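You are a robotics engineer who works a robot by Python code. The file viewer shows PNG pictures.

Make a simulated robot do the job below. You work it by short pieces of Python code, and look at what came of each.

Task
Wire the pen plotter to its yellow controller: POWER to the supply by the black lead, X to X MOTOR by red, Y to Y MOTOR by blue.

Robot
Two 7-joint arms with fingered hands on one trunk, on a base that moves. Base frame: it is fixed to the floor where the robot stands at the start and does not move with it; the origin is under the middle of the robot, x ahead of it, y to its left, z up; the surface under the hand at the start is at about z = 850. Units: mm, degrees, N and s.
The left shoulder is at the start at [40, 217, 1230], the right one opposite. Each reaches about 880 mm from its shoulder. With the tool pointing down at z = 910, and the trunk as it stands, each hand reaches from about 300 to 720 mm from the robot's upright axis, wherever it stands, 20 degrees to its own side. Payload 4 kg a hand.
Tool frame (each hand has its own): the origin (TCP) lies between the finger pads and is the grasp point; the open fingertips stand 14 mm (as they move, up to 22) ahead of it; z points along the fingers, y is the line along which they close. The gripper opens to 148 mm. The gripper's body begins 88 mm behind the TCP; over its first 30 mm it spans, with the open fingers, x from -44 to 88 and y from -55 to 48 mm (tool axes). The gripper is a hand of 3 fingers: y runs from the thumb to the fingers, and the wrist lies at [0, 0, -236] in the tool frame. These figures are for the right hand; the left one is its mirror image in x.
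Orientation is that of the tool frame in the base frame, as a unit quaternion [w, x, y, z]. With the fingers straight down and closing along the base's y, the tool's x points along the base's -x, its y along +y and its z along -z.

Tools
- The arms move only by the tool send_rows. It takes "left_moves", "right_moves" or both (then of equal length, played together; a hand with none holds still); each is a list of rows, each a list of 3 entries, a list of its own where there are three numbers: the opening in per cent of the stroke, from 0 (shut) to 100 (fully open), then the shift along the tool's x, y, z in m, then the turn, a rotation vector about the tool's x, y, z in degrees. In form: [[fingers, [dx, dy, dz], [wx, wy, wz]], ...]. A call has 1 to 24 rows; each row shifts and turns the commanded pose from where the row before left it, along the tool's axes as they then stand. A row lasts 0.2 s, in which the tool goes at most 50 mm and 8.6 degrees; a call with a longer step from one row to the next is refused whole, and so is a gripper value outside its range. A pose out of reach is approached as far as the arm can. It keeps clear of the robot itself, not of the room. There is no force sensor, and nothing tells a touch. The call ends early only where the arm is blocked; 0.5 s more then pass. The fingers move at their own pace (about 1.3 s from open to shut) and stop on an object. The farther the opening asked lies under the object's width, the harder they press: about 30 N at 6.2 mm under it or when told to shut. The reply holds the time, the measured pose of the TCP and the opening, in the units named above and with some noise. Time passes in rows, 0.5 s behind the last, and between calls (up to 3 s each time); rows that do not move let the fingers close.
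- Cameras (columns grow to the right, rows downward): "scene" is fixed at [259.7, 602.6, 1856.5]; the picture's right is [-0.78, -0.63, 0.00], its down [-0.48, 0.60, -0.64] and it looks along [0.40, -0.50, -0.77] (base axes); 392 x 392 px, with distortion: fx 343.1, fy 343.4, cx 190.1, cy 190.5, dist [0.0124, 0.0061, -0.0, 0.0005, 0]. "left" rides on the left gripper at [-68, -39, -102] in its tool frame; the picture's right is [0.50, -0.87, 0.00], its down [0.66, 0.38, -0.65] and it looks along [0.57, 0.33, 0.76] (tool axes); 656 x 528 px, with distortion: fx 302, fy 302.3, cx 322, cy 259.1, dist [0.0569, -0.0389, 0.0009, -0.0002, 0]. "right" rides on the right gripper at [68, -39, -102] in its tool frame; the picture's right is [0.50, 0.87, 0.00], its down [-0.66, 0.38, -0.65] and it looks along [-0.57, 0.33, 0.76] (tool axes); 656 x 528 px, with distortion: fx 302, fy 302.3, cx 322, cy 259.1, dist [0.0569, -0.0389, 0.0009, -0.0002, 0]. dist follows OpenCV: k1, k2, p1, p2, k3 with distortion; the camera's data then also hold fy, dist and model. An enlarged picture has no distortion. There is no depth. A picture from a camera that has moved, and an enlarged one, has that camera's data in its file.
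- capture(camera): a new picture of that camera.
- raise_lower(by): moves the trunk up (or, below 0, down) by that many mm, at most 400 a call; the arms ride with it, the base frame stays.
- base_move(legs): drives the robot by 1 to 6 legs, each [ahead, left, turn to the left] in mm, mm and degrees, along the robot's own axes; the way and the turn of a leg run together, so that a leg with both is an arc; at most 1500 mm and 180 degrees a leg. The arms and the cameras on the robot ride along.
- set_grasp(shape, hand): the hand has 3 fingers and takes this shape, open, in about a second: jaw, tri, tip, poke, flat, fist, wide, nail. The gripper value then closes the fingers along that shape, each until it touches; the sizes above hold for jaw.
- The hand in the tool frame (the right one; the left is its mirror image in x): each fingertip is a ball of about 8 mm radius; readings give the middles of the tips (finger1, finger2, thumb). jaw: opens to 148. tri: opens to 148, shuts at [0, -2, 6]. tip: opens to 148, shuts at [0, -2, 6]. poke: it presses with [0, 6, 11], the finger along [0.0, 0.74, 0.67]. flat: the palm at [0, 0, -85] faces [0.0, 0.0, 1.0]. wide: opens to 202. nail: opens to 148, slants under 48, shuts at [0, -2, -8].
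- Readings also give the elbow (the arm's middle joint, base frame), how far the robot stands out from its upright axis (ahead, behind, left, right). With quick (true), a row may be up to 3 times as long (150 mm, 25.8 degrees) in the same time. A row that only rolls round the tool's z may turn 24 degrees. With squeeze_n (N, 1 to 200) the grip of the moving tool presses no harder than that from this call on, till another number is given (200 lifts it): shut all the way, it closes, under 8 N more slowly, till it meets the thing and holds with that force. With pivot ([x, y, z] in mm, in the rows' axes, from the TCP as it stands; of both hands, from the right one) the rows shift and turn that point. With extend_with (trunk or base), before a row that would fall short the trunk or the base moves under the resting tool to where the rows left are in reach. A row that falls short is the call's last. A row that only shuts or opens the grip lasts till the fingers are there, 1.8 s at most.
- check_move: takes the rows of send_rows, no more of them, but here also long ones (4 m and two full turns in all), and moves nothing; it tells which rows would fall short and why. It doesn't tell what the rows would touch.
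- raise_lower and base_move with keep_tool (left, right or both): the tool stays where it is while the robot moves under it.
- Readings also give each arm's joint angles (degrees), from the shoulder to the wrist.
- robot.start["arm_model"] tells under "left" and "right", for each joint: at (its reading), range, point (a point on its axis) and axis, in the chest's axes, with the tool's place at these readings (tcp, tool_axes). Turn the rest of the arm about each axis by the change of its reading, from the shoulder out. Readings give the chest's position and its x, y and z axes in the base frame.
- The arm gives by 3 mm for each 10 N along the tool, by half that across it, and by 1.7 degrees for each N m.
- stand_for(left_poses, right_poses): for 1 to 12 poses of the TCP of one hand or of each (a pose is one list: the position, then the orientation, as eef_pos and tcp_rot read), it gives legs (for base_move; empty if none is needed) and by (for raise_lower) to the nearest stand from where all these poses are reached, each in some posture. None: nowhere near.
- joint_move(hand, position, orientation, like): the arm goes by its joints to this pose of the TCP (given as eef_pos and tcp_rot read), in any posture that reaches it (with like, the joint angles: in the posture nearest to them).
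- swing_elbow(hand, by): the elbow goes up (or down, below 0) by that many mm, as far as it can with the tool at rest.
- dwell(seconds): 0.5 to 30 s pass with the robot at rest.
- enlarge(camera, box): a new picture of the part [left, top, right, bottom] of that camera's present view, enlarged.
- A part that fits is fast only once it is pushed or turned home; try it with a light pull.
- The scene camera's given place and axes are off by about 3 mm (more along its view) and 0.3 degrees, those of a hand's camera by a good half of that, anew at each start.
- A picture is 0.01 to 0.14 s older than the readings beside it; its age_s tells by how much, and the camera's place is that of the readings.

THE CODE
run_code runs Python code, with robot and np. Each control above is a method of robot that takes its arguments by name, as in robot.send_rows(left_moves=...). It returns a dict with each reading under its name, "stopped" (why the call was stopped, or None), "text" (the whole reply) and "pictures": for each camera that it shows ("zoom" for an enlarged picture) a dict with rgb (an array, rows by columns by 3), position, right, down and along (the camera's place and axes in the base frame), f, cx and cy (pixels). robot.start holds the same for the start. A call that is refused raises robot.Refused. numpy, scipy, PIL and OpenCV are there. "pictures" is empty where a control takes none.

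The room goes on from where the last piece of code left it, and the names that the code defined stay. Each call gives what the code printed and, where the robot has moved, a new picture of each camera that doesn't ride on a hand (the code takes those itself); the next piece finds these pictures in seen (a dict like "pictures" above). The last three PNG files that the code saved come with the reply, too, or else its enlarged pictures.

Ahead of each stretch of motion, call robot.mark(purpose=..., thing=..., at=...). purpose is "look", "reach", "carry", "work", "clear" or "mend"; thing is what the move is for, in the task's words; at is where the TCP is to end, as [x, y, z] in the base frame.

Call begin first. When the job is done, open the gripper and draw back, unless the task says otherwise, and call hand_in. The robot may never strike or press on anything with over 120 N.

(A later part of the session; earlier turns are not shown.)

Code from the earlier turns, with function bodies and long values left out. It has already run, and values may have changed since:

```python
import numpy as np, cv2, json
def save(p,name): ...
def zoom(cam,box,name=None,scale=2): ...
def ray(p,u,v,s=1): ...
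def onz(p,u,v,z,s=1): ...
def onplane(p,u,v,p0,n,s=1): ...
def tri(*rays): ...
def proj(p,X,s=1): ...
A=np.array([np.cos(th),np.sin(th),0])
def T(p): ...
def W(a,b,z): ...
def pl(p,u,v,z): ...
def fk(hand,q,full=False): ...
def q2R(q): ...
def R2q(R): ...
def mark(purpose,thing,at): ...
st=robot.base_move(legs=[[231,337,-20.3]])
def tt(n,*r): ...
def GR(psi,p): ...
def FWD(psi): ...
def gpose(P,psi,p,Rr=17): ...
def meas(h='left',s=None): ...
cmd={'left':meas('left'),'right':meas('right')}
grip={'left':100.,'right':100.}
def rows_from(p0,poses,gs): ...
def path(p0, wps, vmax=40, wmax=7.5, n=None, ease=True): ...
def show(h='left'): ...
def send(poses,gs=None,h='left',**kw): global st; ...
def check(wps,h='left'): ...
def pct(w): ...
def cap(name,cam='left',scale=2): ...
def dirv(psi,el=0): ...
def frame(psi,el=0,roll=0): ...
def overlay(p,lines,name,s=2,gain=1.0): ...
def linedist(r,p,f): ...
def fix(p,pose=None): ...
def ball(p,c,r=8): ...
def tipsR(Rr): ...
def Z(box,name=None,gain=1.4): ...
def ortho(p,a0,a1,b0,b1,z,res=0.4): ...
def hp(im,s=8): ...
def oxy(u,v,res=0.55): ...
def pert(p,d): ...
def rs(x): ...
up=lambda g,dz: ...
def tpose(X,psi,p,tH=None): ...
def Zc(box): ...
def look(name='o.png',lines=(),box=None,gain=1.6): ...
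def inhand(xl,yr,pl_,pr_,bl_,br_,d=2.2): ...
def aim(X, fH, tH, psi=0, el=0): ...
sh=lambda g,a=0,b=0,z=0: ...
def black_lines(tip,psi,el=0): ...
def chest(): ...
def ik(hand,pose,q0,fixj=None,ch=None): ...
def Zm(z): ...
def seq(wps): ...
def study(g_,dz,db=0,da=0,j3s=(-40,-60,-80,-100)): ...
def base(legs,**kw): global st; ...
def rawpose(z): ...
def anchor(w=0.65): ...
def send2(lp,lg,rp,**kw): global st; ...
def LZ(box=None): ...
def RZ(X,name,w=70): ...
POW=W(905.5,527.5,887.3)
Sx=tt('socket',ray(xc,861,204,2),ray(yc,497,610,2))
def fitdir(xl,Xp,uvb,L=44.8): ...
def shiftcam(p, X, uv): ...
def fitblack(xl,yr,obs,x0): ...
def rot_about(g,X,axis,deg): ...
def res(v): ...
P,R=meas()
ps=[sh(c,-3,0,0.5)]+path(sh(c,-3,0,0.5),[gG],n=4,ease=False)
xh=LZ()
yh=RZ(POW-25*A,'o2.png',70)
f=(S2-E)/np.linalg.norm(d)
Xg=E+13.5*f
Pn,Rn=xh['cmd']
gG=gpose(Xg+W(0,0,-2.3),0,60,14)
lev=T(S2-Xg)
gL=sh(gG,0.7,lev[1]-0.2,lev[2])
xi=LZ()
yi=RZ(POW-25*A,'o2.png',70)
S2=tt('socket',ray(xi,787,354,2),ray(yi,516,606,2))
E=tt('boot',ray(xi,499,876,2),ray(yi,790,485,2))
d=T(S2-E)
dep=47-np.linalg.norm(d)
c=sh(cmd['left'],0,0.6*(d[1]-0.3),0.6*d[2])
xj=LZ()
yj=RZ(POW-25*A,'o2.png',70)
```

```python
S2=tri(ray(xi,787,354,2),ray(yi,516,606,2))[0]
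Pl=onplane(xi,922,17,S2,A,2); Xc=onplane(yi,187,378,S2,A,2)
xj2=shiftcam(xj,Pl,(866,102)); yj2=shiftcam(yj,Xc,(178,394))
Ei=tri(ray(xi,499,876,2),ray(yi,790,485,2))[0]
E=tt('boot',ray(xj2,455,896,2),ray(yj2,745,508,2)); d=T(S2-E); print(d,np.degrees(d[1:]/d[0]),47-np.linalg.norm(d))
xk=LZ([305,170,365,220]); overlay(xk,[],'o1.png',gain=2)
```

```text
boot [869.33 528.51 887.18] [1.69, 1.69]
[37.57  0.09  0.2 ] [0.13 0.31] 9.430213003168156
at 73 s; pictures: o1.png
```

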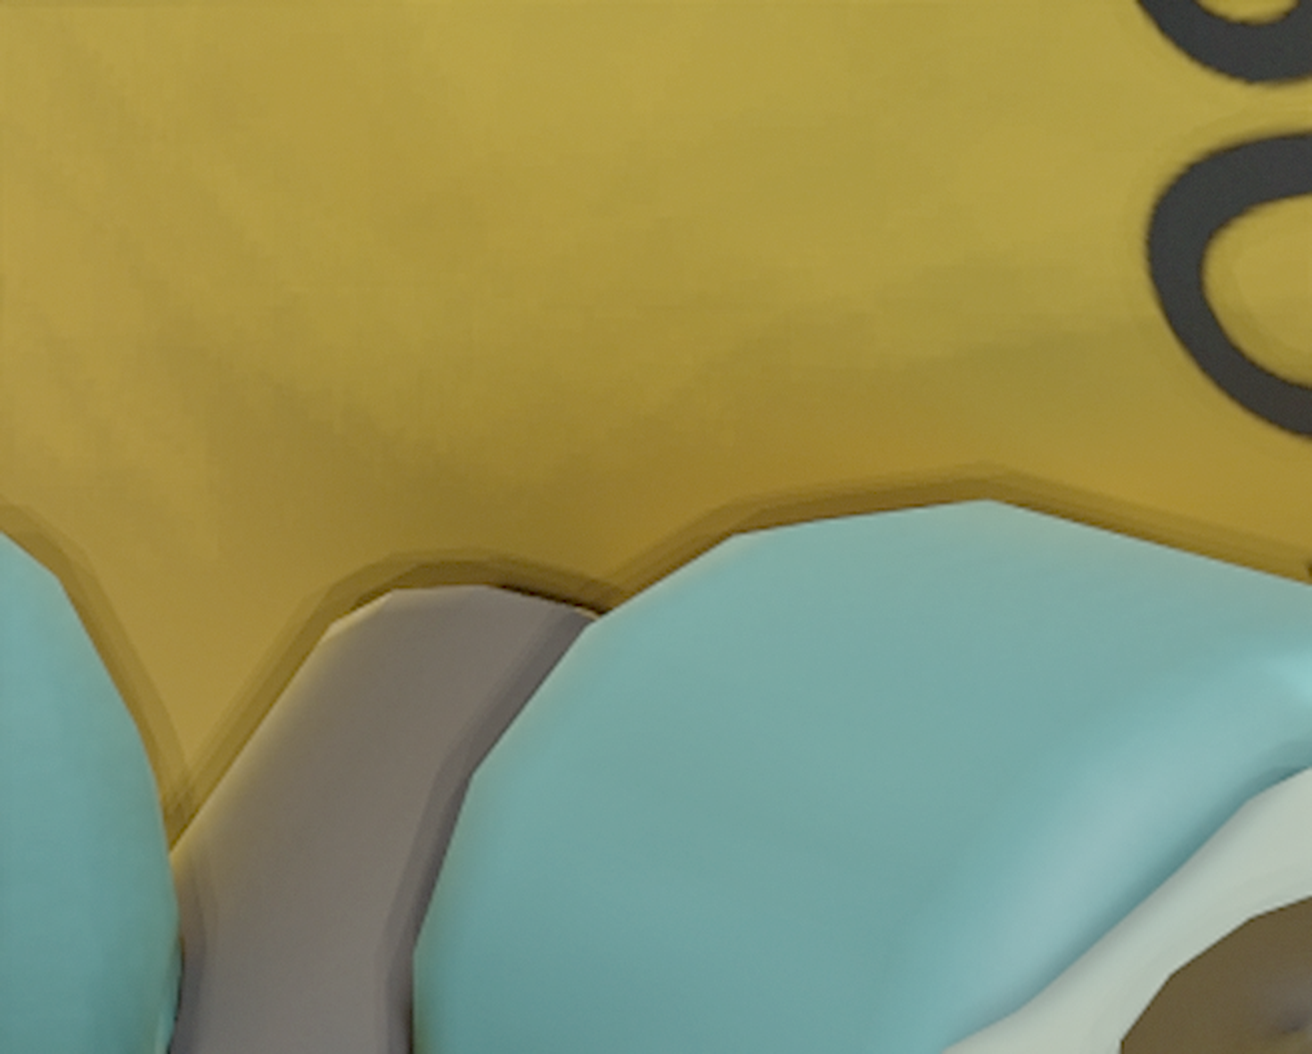

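```python
c=cmd['left']
send([sh(c,2.5),sh(c,2.5),sh(c,-1),sh(c,-4),sh(c,-6)])
xl_=LZ([305,170,365,220]); overlay(xl_,[],'o1.png',gain=2)
yl=RZ(POW-25*A,'o2.png',70)
```

```text
left t 74.8 stopped None TCP [884.15 526.73 894.1 ] err(a,b,z) [ 1.01 -1.91  0.9 ] rot err [ 0.   -0.06 -0.13] w 11.6
  tips [[-10.0, 6.9, 6.0], [10.5, 5.0, 3.8], [-0.2, -9.5, 4.6]] ->  [[885.9, 536.7, 885.1], [884.9, 516.2, 887.9], [892.9, 526.9, 900.0]]
  q [41.8, 48.0, -42.0, 67.5, -143.4, 30.4, 9.5] elbow [ 400.   541.6 1051.1] chest [ 173.59   66.26 1229.3 ]
at 75 s; pictures: scene, o1.png, o2.png
```

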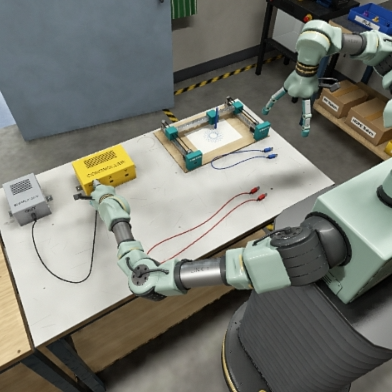

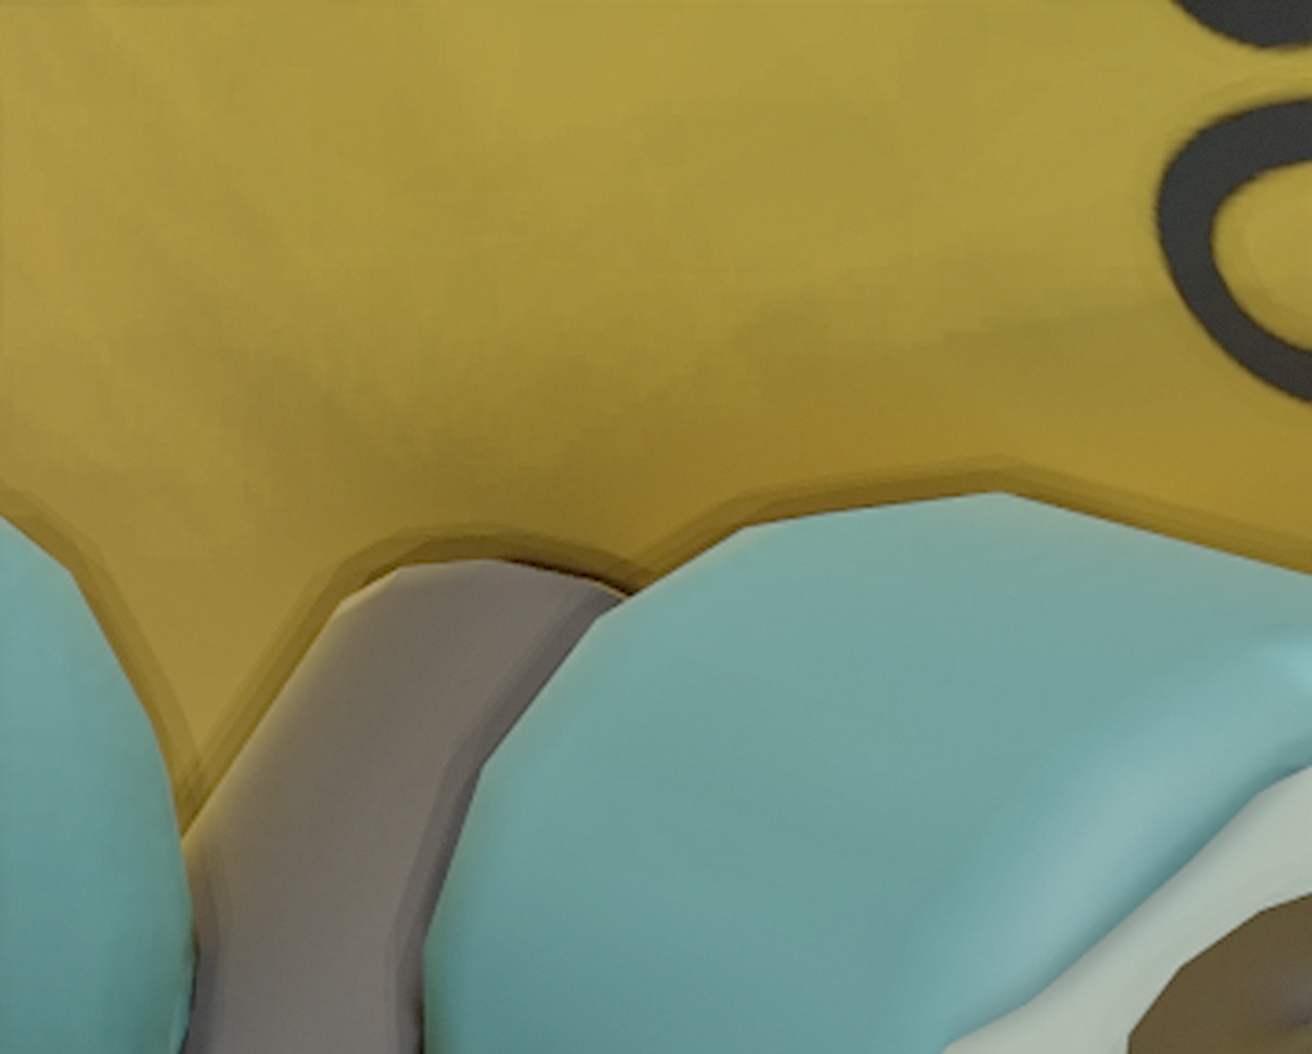

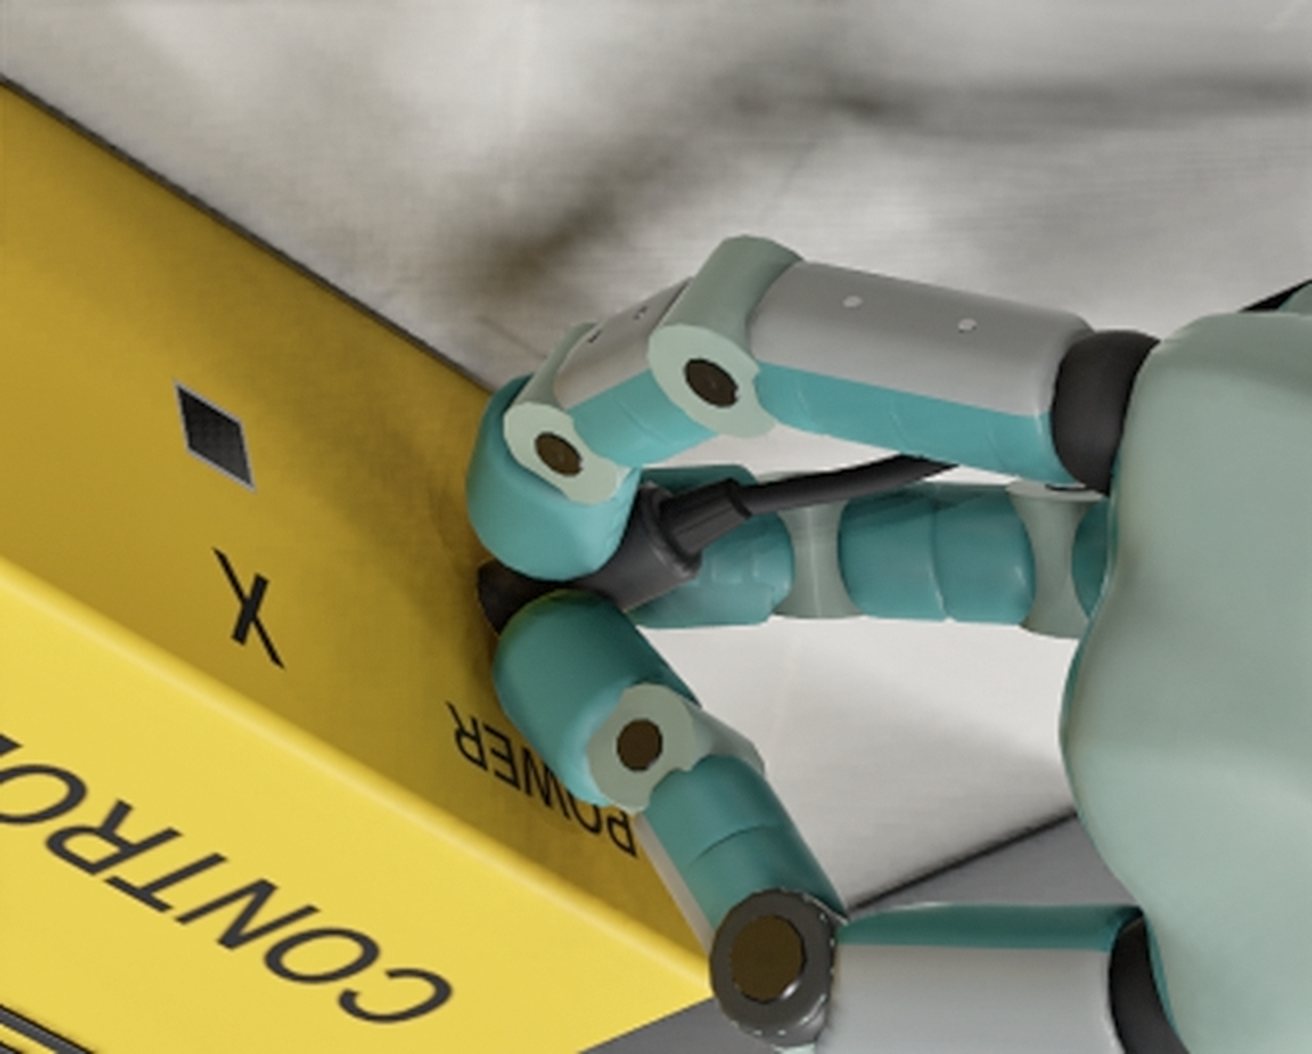

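```python
c=cmd['left']
send([sh(c,-2.5),sh(c,-2.5)])
mark('clear','black lead plug in POWER',sh(c,-30,0,30)[0])
send([sh(c,-3.5),sh(c,-9,0,3),sh(c,-18,0,14),sh(c,-30,0,30)],pct(20),squeeze_n=4); anchor(0.9)
xm=LZ([230,150,390,290]); overlay(xm,[],'o1.png',gain=1.6)
ym=RZ(POW-25*A,'o2.png',70)
```

```text
left t 75.4 stopped None TCP [883.71 526.77 894.  ] err(a,b,z) [ 3.06 -1.87  0.8 ] rot err [-0.14 -0.27 -0.13] w 11.6
  tips [[-10.0, 6.9, 6.0], [10.5, 5.0, 3.8], [-0.2, -9.5, 4.6]] ->  [[885.5, 536.7, 885.0], [884.5, 516.3, 887.8], [892.4, 527.0, 900.0]]
  q [41.4, 48.2, -41.7, 68.1, -143.8, 30.4, 9.9] elbow [ 394.94  543.45 1051.1 ] chest [ 175.65   65.32 1229.  ]
left t 76.9 stopped None TCP [855.67 528.72 923.9 ] err(a,b,z) [2.53 0.08 0.7 ] rot err [-0.13  0.03 -0.09] w 19.9
  tips [[-14.9, 8.7, 6.2], [14.8, 8.2, 4.8], [-0.3, -17.4, 6.2]] ->  [[856.7, 543.6, 913.2], [855.7, 513.9, 914.4], [869.7, 529.0, 935.9]]
  q [38.1, 54.0, -39.9, 79.6, -149.4, 36.3, 16.6] elbow [ 371.15  565.54 1063.5 ] chest [ 173.91   66.28 1230.6 ]
at 77 s; pictures: scene, o1.png, o2.png
```

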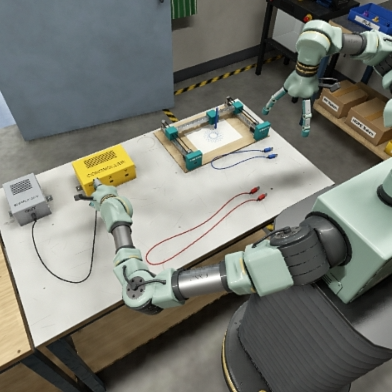

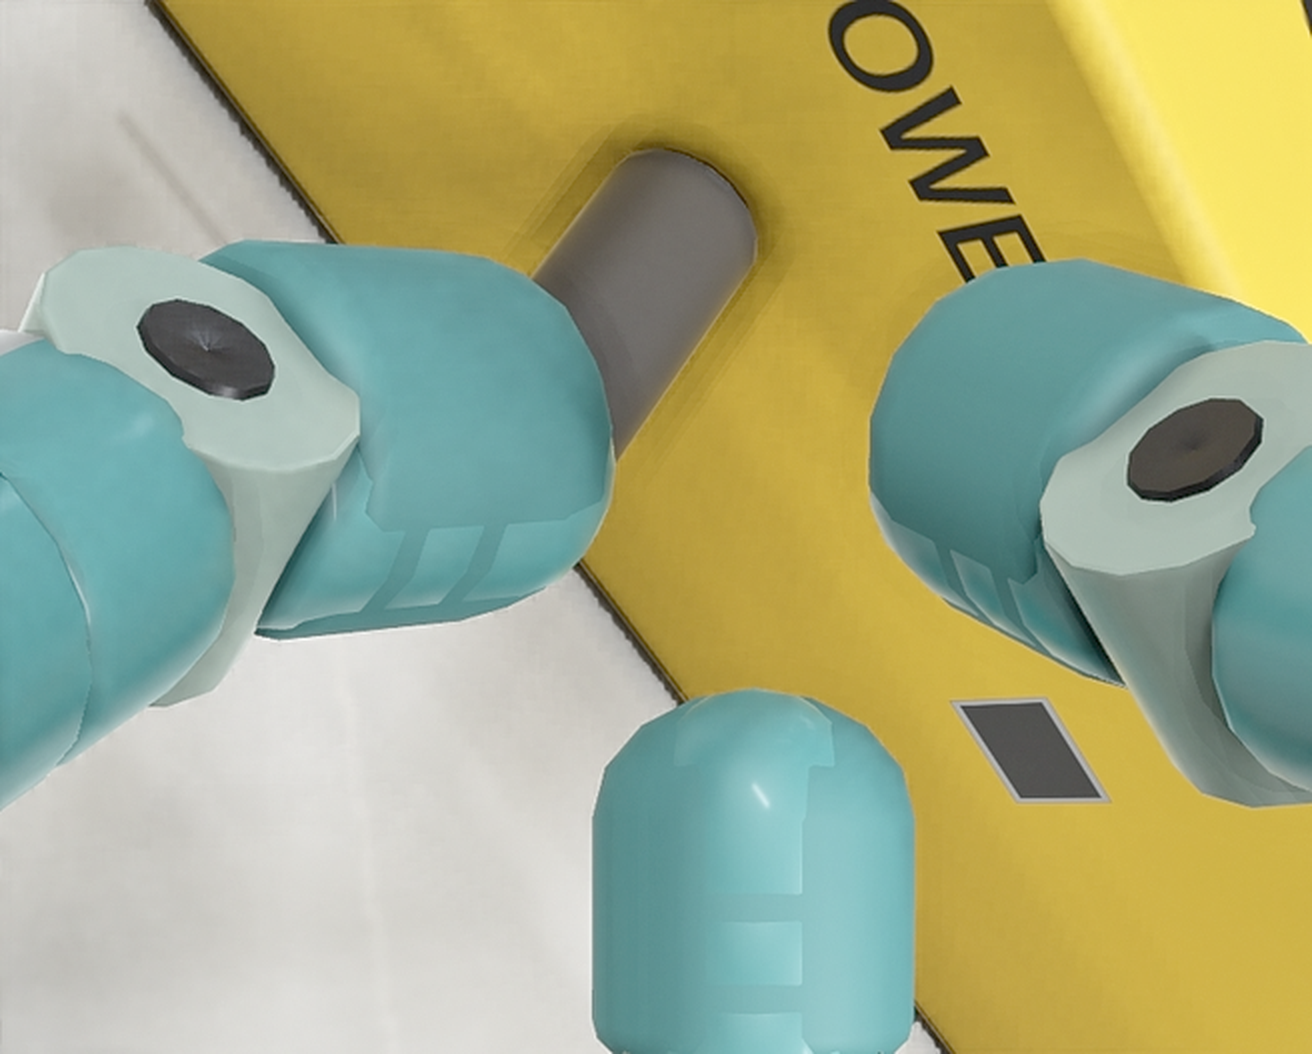

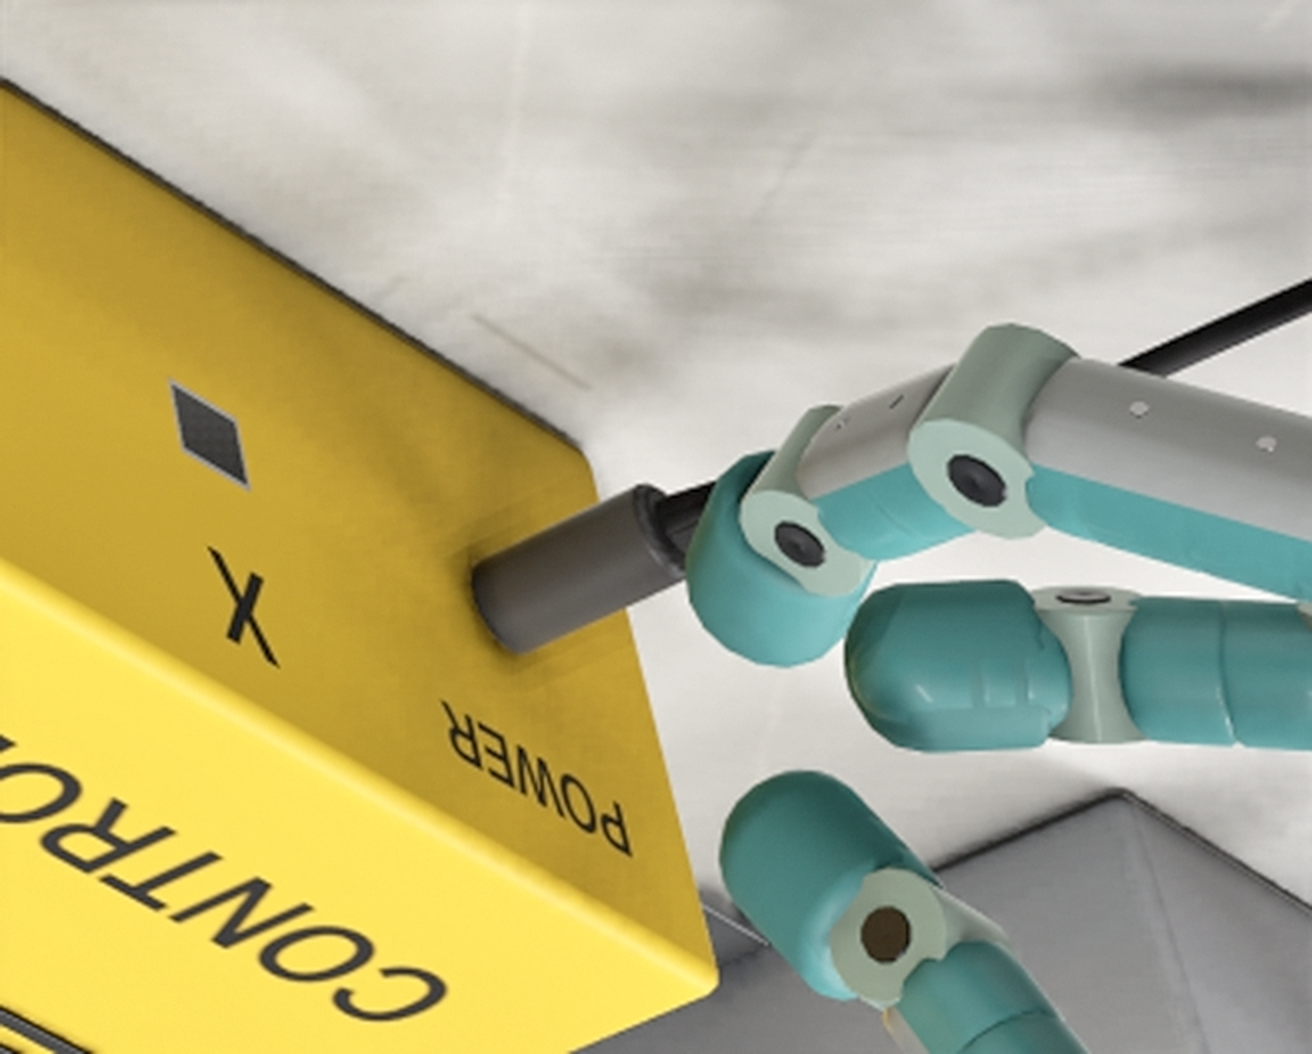

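```python
import inspect
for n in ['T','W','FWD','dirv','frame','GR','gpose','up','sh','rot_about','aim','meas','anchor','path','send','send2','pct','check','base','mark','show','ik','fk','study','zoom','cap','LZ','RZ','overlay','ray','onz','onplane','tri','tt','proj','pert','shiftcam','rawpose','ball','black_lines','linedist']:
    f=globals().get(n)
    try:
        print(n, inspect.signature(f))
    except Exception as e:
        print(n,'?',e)
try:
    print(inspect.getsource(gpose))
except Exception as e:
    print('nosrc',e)
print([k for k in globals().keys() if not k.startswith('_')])
print(cmd, grip)
print(st.keys())
```

```text
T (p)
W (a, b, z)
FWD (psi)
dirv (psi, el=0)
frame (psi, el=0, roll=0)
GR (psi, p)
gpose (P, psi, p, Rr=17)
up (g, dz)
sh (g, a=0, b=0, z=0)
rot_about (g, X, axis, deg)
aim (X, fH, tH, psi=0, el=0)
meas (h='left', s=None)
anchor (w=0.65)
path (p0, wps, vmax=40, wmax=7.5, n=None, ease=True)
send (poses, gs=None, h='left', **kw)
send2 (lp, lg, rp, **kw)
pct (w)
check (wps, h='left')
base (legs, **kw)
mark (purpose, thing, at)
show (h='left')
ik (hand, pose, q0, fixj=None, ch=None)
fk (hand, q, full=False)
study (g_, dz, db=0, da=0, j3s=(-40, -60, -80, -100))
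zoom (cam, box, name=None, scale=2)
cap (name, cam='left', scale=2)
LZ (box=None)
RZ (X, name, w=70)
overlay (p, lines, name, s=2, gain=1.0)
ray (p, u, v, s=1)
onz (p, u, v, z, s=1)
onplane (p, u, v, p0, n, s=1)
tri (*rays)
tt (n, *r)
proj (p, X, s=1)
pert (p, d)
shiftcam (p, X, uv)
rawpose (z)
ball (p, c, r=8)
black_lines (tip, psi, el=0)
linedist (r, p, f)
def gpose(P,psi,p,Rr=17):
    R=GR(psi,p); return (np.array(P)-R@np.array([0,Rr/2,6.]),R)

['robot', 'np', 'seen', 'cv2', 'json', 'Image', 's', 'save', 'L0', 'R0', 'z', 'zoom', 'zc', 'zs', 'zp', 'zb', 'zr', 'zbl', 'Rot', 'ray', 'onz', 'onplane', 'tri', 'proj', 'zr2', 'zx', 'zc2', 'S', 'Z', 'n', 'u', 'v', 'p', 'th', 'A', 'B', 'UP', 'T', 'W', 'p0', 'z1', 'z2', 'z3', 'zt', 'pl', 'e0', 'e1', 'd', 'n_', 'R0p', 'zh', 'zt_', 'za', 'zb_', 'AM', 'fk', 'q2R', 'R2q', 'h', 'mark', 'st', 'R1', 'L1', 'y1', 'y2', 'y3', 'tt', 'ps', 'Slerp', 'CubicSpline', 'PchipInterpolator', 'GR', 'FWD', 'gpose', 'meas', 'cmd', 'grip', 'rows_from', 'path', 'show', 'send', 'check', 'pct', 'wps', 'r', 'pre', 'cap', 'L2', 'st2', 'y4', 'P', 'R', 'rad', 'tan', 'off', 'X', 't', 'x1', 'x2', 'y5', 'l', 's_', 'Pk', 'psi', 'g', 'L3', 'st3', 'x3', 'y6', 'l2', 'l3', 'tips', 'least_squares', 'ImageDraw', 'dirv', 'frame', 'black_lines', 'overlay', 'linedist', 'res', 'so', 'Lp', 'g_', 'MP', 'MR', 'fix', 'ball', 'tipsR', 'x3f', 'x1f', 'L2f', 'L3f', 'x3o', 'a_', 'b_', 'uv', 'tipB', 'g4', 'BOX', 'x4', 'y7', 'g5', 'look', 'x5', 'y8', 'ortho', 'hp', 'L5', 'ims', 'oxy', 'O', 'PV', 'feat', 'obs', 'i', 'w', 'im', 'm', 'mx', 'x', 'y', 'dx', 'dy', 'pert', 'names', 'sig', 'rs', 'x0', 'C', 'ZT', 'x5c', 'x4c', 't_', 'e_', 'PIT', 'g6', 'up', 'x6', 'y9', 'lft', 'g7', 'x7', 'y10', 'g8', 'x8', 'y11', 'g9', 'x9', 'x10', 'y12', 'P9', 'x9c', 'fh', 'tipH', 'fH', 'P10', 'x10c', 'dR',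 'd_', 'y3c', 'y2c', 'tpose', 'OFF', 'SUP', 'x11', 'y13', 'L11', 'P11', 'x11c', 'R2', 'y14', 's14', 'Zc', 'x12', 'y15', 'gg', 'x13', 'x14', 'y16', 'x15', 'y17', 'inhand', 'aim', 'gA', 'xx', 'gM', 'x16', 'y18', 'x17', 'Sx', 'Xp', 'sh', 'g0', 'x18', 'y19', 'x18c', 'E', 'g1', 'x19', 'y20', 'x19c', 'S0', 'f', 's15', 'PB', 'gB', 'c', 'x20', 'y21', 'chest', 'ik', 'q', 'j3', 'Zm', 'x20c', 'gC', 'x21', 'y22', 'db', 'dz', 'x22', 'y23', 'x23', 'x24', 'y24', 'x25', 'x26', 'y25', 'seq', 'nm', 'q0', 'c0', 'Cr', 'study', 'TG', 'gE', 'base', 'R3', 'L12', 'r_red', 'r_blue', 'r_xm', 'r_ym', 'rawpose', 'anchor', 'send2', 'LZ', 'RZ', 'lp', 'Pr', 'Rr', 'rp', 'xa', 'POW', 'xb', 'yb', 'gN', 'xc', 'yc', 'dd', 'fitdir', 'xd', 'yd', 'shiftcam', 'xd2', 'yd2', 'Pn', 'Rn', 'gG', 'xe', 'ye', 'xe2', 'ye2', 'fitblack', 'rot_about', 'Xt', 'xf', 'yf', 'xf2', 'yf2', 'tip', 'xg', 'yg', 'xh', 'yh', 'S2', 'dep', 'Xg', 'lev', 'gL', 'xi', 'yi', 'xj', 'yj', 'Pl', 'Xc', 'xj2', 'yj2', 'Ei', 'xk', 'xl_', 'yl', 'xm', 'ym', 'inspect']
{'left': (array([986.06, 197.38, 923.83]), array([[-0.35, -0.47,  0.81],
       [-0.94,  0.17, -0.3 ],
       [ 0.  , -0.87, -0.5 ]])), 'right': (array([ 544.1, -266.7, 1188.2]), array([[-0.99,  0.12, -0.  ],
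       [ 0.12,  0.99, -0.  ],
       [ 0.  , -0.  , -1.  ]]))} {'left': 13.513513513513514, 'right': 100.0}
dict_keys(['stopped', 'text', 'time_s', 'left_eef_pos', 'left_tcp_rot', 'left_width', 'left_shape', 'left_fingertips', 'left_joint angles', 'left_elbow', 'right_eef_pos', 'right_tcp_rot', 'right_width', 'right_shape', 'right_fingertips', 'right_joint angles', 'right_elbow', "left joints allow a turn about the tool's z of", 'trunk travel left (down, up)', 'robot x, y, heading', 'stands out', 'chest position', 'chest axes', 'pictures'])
at 77 s; pictures: none, as the robot has not moved
```

```python
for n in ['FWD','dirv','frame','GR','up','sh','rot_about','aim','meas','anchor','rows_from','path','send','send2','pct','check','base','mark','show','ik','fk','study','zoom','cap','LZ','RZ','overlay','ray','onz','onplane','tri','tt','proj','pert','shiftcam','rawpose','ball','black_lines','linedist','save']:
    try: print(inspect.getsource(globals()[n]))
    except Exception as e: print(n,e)
sc=cap('scene_now','scene',scale=3)
rr=cap('right_now','right',scale=2)
ll=cap('left_now','left',scale=2)
```

```text
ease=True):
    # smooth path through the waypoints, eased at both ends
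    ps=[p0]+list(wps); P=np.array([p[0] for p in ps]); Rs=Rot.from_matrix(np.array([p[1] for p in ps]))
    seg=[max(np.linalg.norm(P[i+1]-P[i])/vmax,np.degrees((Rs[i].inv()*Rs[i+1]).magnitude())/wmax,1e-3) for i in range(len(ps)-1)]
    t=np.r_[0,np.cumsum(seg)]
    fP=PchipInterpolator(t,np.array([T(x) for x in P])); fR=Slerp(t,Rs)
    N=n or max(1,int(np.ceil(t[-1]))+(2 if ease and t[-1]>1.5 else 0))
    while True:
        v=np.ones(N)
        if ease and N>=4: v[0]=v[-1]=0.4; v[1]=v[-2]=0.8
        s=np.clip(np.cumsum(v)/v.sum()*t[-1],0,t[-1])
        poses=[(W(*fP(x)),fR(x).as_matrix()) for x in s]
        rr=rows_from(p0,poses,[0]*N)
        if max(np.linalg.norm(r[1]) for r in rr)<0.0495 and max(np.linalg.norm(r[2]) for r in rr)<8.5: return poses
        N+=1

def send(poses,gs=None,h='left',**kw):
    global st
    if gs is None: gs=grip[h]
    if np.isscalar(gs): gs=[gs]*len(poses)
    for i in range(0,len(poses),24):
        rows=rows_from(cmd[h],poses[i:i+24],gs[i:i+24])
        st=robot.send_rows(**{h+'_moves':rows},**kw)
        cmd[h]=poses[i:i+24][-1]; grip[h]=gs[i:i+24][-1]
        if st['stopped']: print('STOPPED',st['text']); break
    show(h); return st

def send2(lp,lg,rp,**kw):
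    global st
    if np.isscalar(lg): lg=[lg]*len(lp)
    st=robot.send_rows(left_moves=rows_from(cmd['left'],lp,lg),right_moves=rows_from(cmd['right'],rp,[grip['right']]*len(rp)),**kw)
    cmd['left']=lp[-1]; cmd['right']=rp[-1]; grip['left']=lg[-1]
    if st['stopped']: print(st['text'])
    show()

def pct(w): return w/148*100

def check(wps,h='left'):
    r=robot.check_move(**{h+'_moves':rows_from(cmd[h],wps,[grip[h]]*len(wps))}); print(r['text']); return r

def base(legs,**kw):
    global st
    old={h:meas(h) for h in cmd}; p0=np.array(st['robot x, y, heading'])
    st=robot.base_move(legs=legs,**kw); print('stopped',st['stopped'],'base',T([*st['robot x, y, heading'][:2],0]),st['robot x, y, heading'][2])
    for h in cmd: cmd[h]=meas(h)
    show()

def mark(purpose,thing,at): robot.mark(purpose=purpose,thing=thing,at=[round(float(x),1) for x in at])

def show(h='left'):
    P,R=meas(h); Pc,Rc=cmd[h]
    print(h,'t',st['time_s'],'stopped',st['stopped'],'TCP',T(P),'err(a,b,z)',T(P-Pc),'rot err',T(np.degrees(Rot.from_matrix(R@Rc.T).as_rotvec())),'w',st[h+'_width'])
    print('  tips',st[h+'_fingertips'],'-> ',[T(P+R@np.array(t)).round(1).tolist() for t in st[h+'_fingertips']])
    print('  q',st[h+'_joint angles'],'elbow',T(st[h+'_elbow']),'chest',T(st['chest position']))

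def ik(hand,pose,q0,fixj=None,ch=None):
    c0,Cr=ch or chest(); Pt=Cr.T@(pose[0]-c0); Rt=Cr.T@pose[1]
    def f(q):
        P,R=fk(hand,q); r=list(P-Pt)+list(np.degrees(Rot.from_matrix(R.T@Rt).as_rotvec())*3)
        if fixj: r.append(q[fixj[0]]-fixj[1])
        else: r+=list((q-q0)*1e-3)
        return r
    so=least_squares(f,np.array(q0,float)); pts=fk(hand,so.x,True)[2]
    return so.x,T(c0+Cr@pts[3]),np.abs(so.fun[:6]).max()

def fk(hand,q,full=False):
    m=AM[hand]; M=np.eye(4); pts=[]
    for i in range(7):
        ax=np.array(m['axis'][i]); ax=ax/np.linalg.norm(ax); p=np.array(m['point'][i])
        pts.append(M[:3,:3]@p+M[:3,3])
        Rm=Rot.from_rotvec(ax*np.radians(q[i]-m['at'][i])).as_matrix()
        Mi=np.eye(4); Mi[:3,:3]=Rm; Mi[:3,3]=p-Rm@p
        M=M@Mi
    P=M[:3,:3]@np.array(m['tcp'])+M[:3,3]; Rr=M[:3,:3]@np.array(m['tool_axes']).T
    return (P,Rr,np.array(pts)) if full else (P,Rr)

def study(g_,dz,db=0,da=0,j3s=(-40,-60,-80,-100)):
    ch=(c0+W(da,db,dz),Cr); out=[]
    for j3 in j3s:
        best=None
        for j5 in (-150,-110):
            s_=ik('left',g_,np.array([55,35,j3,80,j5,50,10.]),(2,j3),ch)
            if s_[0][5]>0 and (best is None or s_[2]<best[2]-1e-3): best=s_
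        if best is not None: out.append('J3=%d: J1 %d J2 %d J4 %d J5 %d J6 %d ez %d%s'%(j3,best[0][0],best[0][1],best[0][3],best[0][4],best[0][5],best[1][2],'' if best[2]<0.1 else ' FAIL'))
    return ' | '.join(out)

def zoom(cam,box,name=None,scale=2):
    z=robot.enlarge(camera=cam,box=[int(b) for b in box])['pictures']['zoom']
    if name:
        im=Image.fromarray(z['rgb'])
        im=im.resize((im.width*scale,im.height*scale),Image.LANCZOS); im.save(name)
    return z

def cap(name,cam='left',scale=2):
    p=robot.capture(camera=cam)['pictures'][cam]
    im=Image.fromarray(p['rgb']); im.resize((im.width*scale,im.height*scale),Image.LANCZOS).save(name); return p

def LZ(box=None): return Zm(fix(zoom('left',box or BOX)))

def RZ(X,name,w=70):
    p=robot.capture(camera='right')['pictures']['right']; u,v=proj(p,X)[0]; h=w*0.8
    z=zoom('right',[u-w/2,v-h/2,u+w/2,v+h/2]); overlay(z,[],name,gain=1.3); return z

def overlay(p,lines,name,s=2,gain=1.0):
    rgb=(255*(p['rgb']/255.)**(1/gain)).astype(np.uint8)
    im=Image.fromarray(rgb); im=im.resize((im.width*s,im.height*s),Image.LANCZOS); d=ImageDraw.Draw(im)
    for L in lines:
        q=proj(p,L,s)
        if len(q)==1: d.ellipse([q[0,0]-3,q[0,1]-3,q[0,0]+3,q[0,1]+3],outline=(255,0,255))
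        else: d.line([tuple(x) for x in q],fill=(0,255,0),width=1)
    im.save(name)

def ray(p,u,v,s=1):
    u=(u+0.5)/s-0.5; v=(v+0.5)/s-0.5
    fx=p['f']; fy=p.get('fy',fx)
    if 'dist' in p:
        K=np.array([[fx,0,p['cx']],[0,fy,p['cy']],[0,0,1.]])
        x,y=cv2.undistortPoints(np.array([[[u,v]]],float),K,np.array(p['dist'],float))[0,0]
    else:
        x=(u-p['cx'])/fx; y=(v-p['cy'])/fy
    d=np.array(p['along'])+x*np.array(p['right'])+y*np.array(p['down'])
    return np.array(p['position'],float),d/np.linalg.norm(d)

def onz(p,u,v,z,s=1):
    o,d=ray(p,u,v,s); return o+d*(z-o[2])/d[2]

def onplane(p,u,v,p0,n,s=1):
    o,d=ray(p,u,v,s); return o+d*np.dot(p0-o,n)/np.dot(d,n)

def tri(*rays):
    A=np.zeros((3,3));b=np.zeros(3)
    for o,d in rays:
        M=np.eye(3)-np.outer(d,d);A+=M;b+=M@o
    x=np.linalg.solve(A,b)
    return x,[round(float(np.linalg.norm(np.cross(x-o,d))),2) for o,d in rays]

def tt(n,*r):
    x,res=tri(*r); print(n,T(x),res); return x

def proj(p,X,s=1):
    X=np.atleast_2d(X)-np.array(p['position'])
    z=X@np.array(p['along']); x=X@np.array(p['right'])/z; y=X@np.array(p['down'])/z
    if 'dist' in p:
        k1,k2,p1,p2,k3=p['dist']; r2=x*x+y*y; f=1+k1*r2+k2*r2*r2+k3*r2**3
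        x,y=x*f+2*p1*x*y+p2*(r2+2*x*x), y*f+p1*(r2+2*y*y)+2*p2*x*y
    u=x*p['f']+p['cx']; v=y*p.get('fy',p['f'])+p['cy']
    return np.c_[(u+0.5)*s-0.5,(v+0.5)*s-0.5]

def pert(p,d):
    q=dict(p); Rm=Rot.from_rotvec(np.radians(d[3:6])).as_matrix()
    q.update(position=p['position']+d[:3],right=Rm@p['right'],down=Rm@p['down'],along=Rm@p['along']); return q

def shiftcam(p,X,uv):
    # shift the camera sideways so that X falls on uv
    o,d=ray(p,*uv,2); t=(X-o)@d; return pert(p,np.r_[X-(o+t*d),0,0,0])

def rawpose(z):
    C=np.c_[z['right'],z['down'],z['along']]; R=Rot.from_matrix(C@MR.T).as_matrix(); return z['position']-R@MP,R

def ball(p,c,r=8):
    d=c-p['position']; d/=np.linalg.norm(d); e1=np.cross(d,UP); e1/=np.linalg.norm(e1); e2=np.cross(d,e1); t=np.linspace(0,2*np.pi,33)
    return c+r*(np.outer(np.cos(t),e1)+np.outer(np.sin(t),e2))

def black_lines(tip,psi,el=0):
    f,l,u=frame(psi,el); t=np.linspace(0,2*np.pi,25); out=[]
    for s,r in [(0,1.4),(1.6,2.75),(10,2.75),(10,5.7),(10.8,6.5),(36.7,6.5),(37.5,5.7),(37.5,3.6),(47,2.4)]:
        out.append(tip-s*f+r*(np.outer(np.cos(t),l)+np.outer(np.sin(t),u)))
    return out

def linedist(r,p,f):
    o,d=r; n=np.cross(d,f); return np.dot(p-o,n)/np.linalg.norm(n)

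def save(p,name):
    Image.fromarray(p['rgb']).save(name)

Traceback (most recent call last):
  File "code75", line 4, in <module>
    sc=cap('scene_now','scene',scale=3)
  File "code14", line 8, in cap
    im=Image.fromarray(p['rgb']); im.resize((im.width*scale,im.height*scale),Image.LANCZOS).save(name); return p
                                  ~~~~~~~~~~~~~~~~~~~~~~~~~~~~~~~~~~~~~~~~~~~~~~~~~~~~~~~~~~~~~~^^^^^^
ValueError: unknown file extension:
at 77 s; pictures: none, as the robot has not moved
```

```python
sc=cap('scene_now.png','scene',scale=3)
rr=cap('right_now.png','right',scale=2)
ll=cap('left_now.png','left',scale=2)
```

```text
at 77 s; pictures: scene_now.png, right_now.png, left_now.png
```

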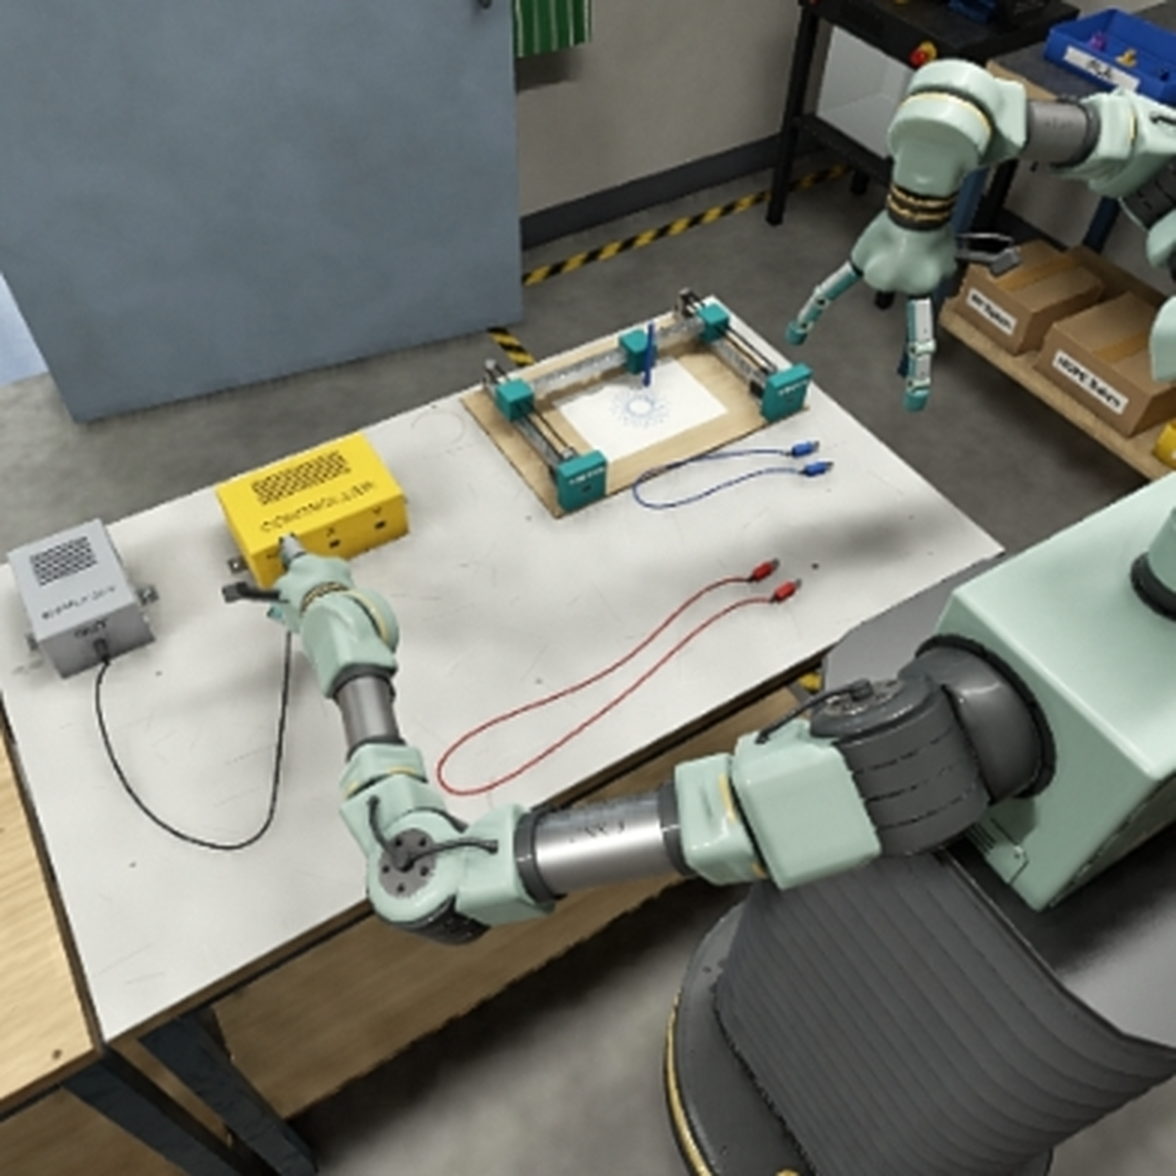

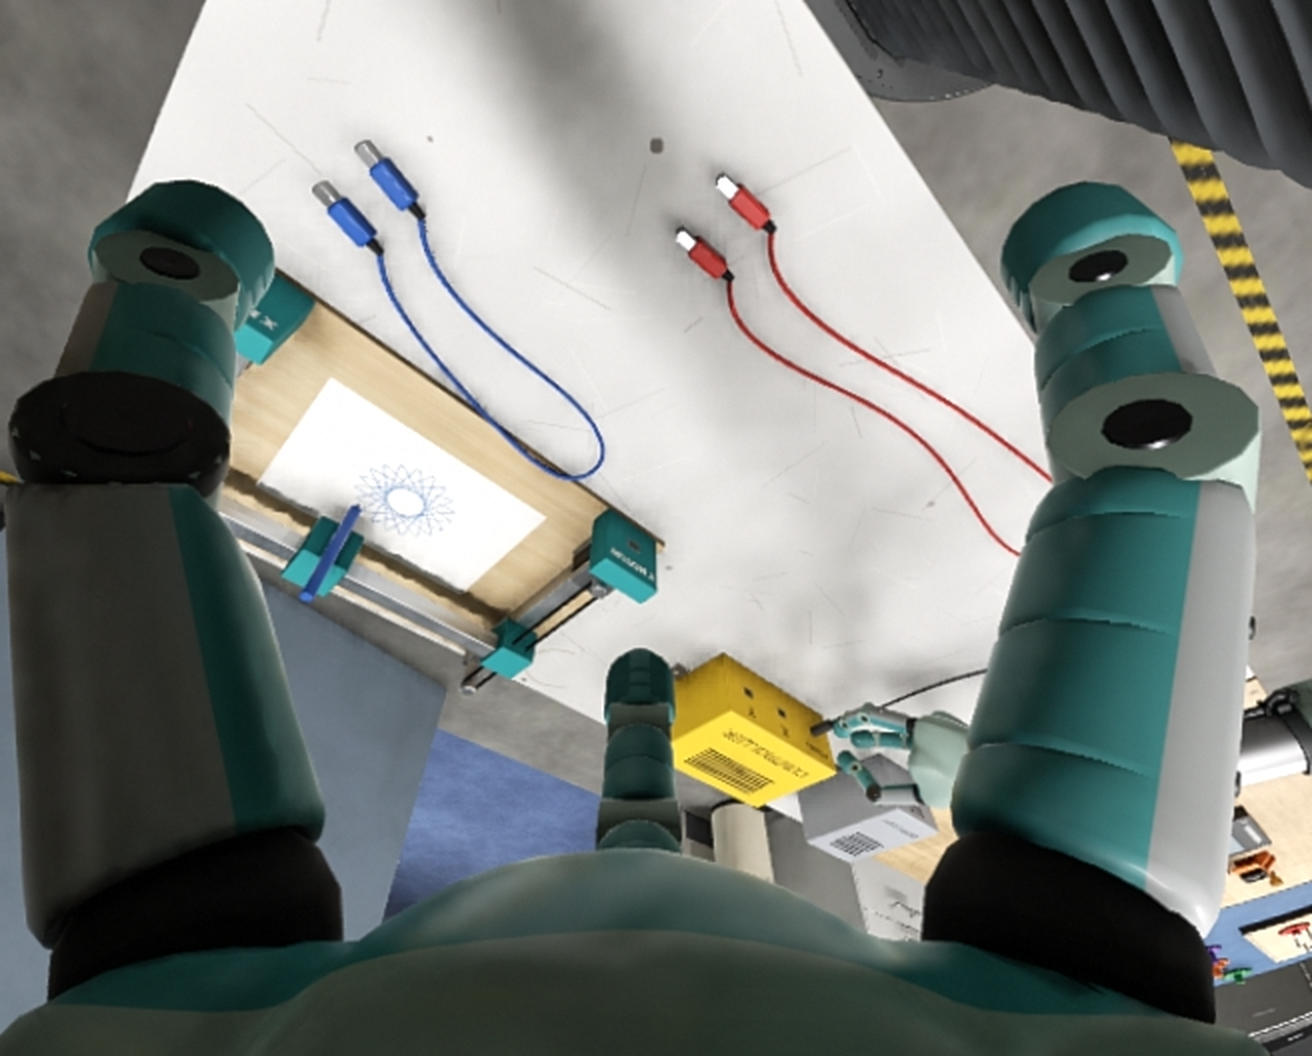

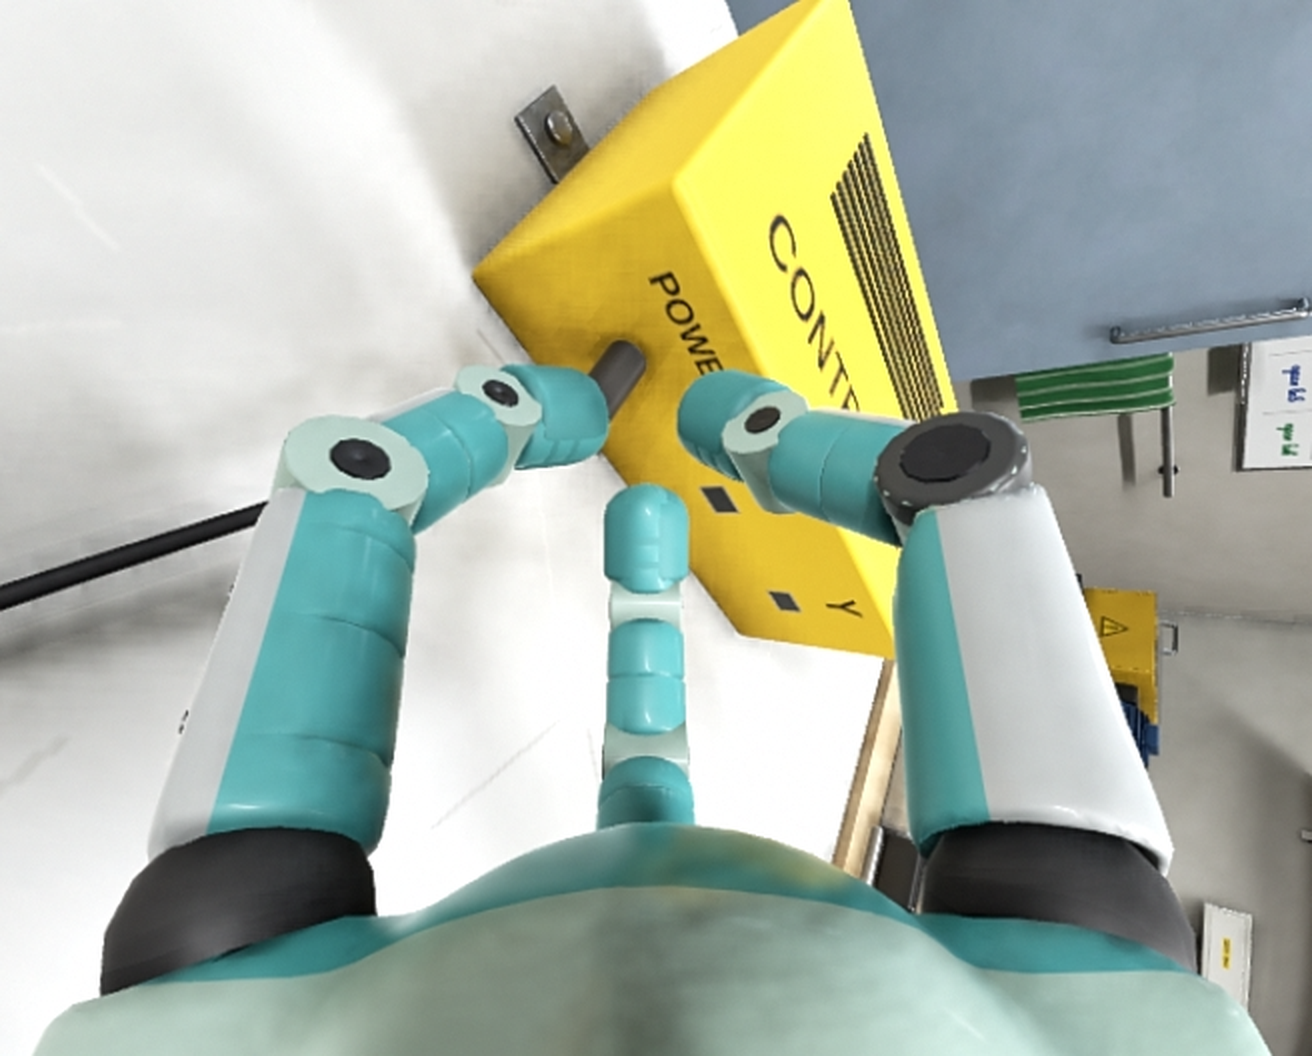

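```python
r_red2=zoom('right',[325,75,405,150]); overlay(r_red2,[],'a.png',gain=1.0)
print(r_red2['rgb'].shape, T(r_red2['position']))
l_x=fix(zoom('left',[330,225,420,320])); overlay(l_x,[],'b.png',gain=1.5)
p=robot.capture(camera='scene')['pictures']['scene']
s_red=zoom('scene',[236,178,280,212]); overlay(s_red,[],'c.png',s=2)
print(s_red['rgb'].shape)
```

```text
(527, 656, 3) [ 546.31 -116.05 1291.7 ]
(392, 392, 3)
at 77 s; pictures: a.png, b.png, c.png
```

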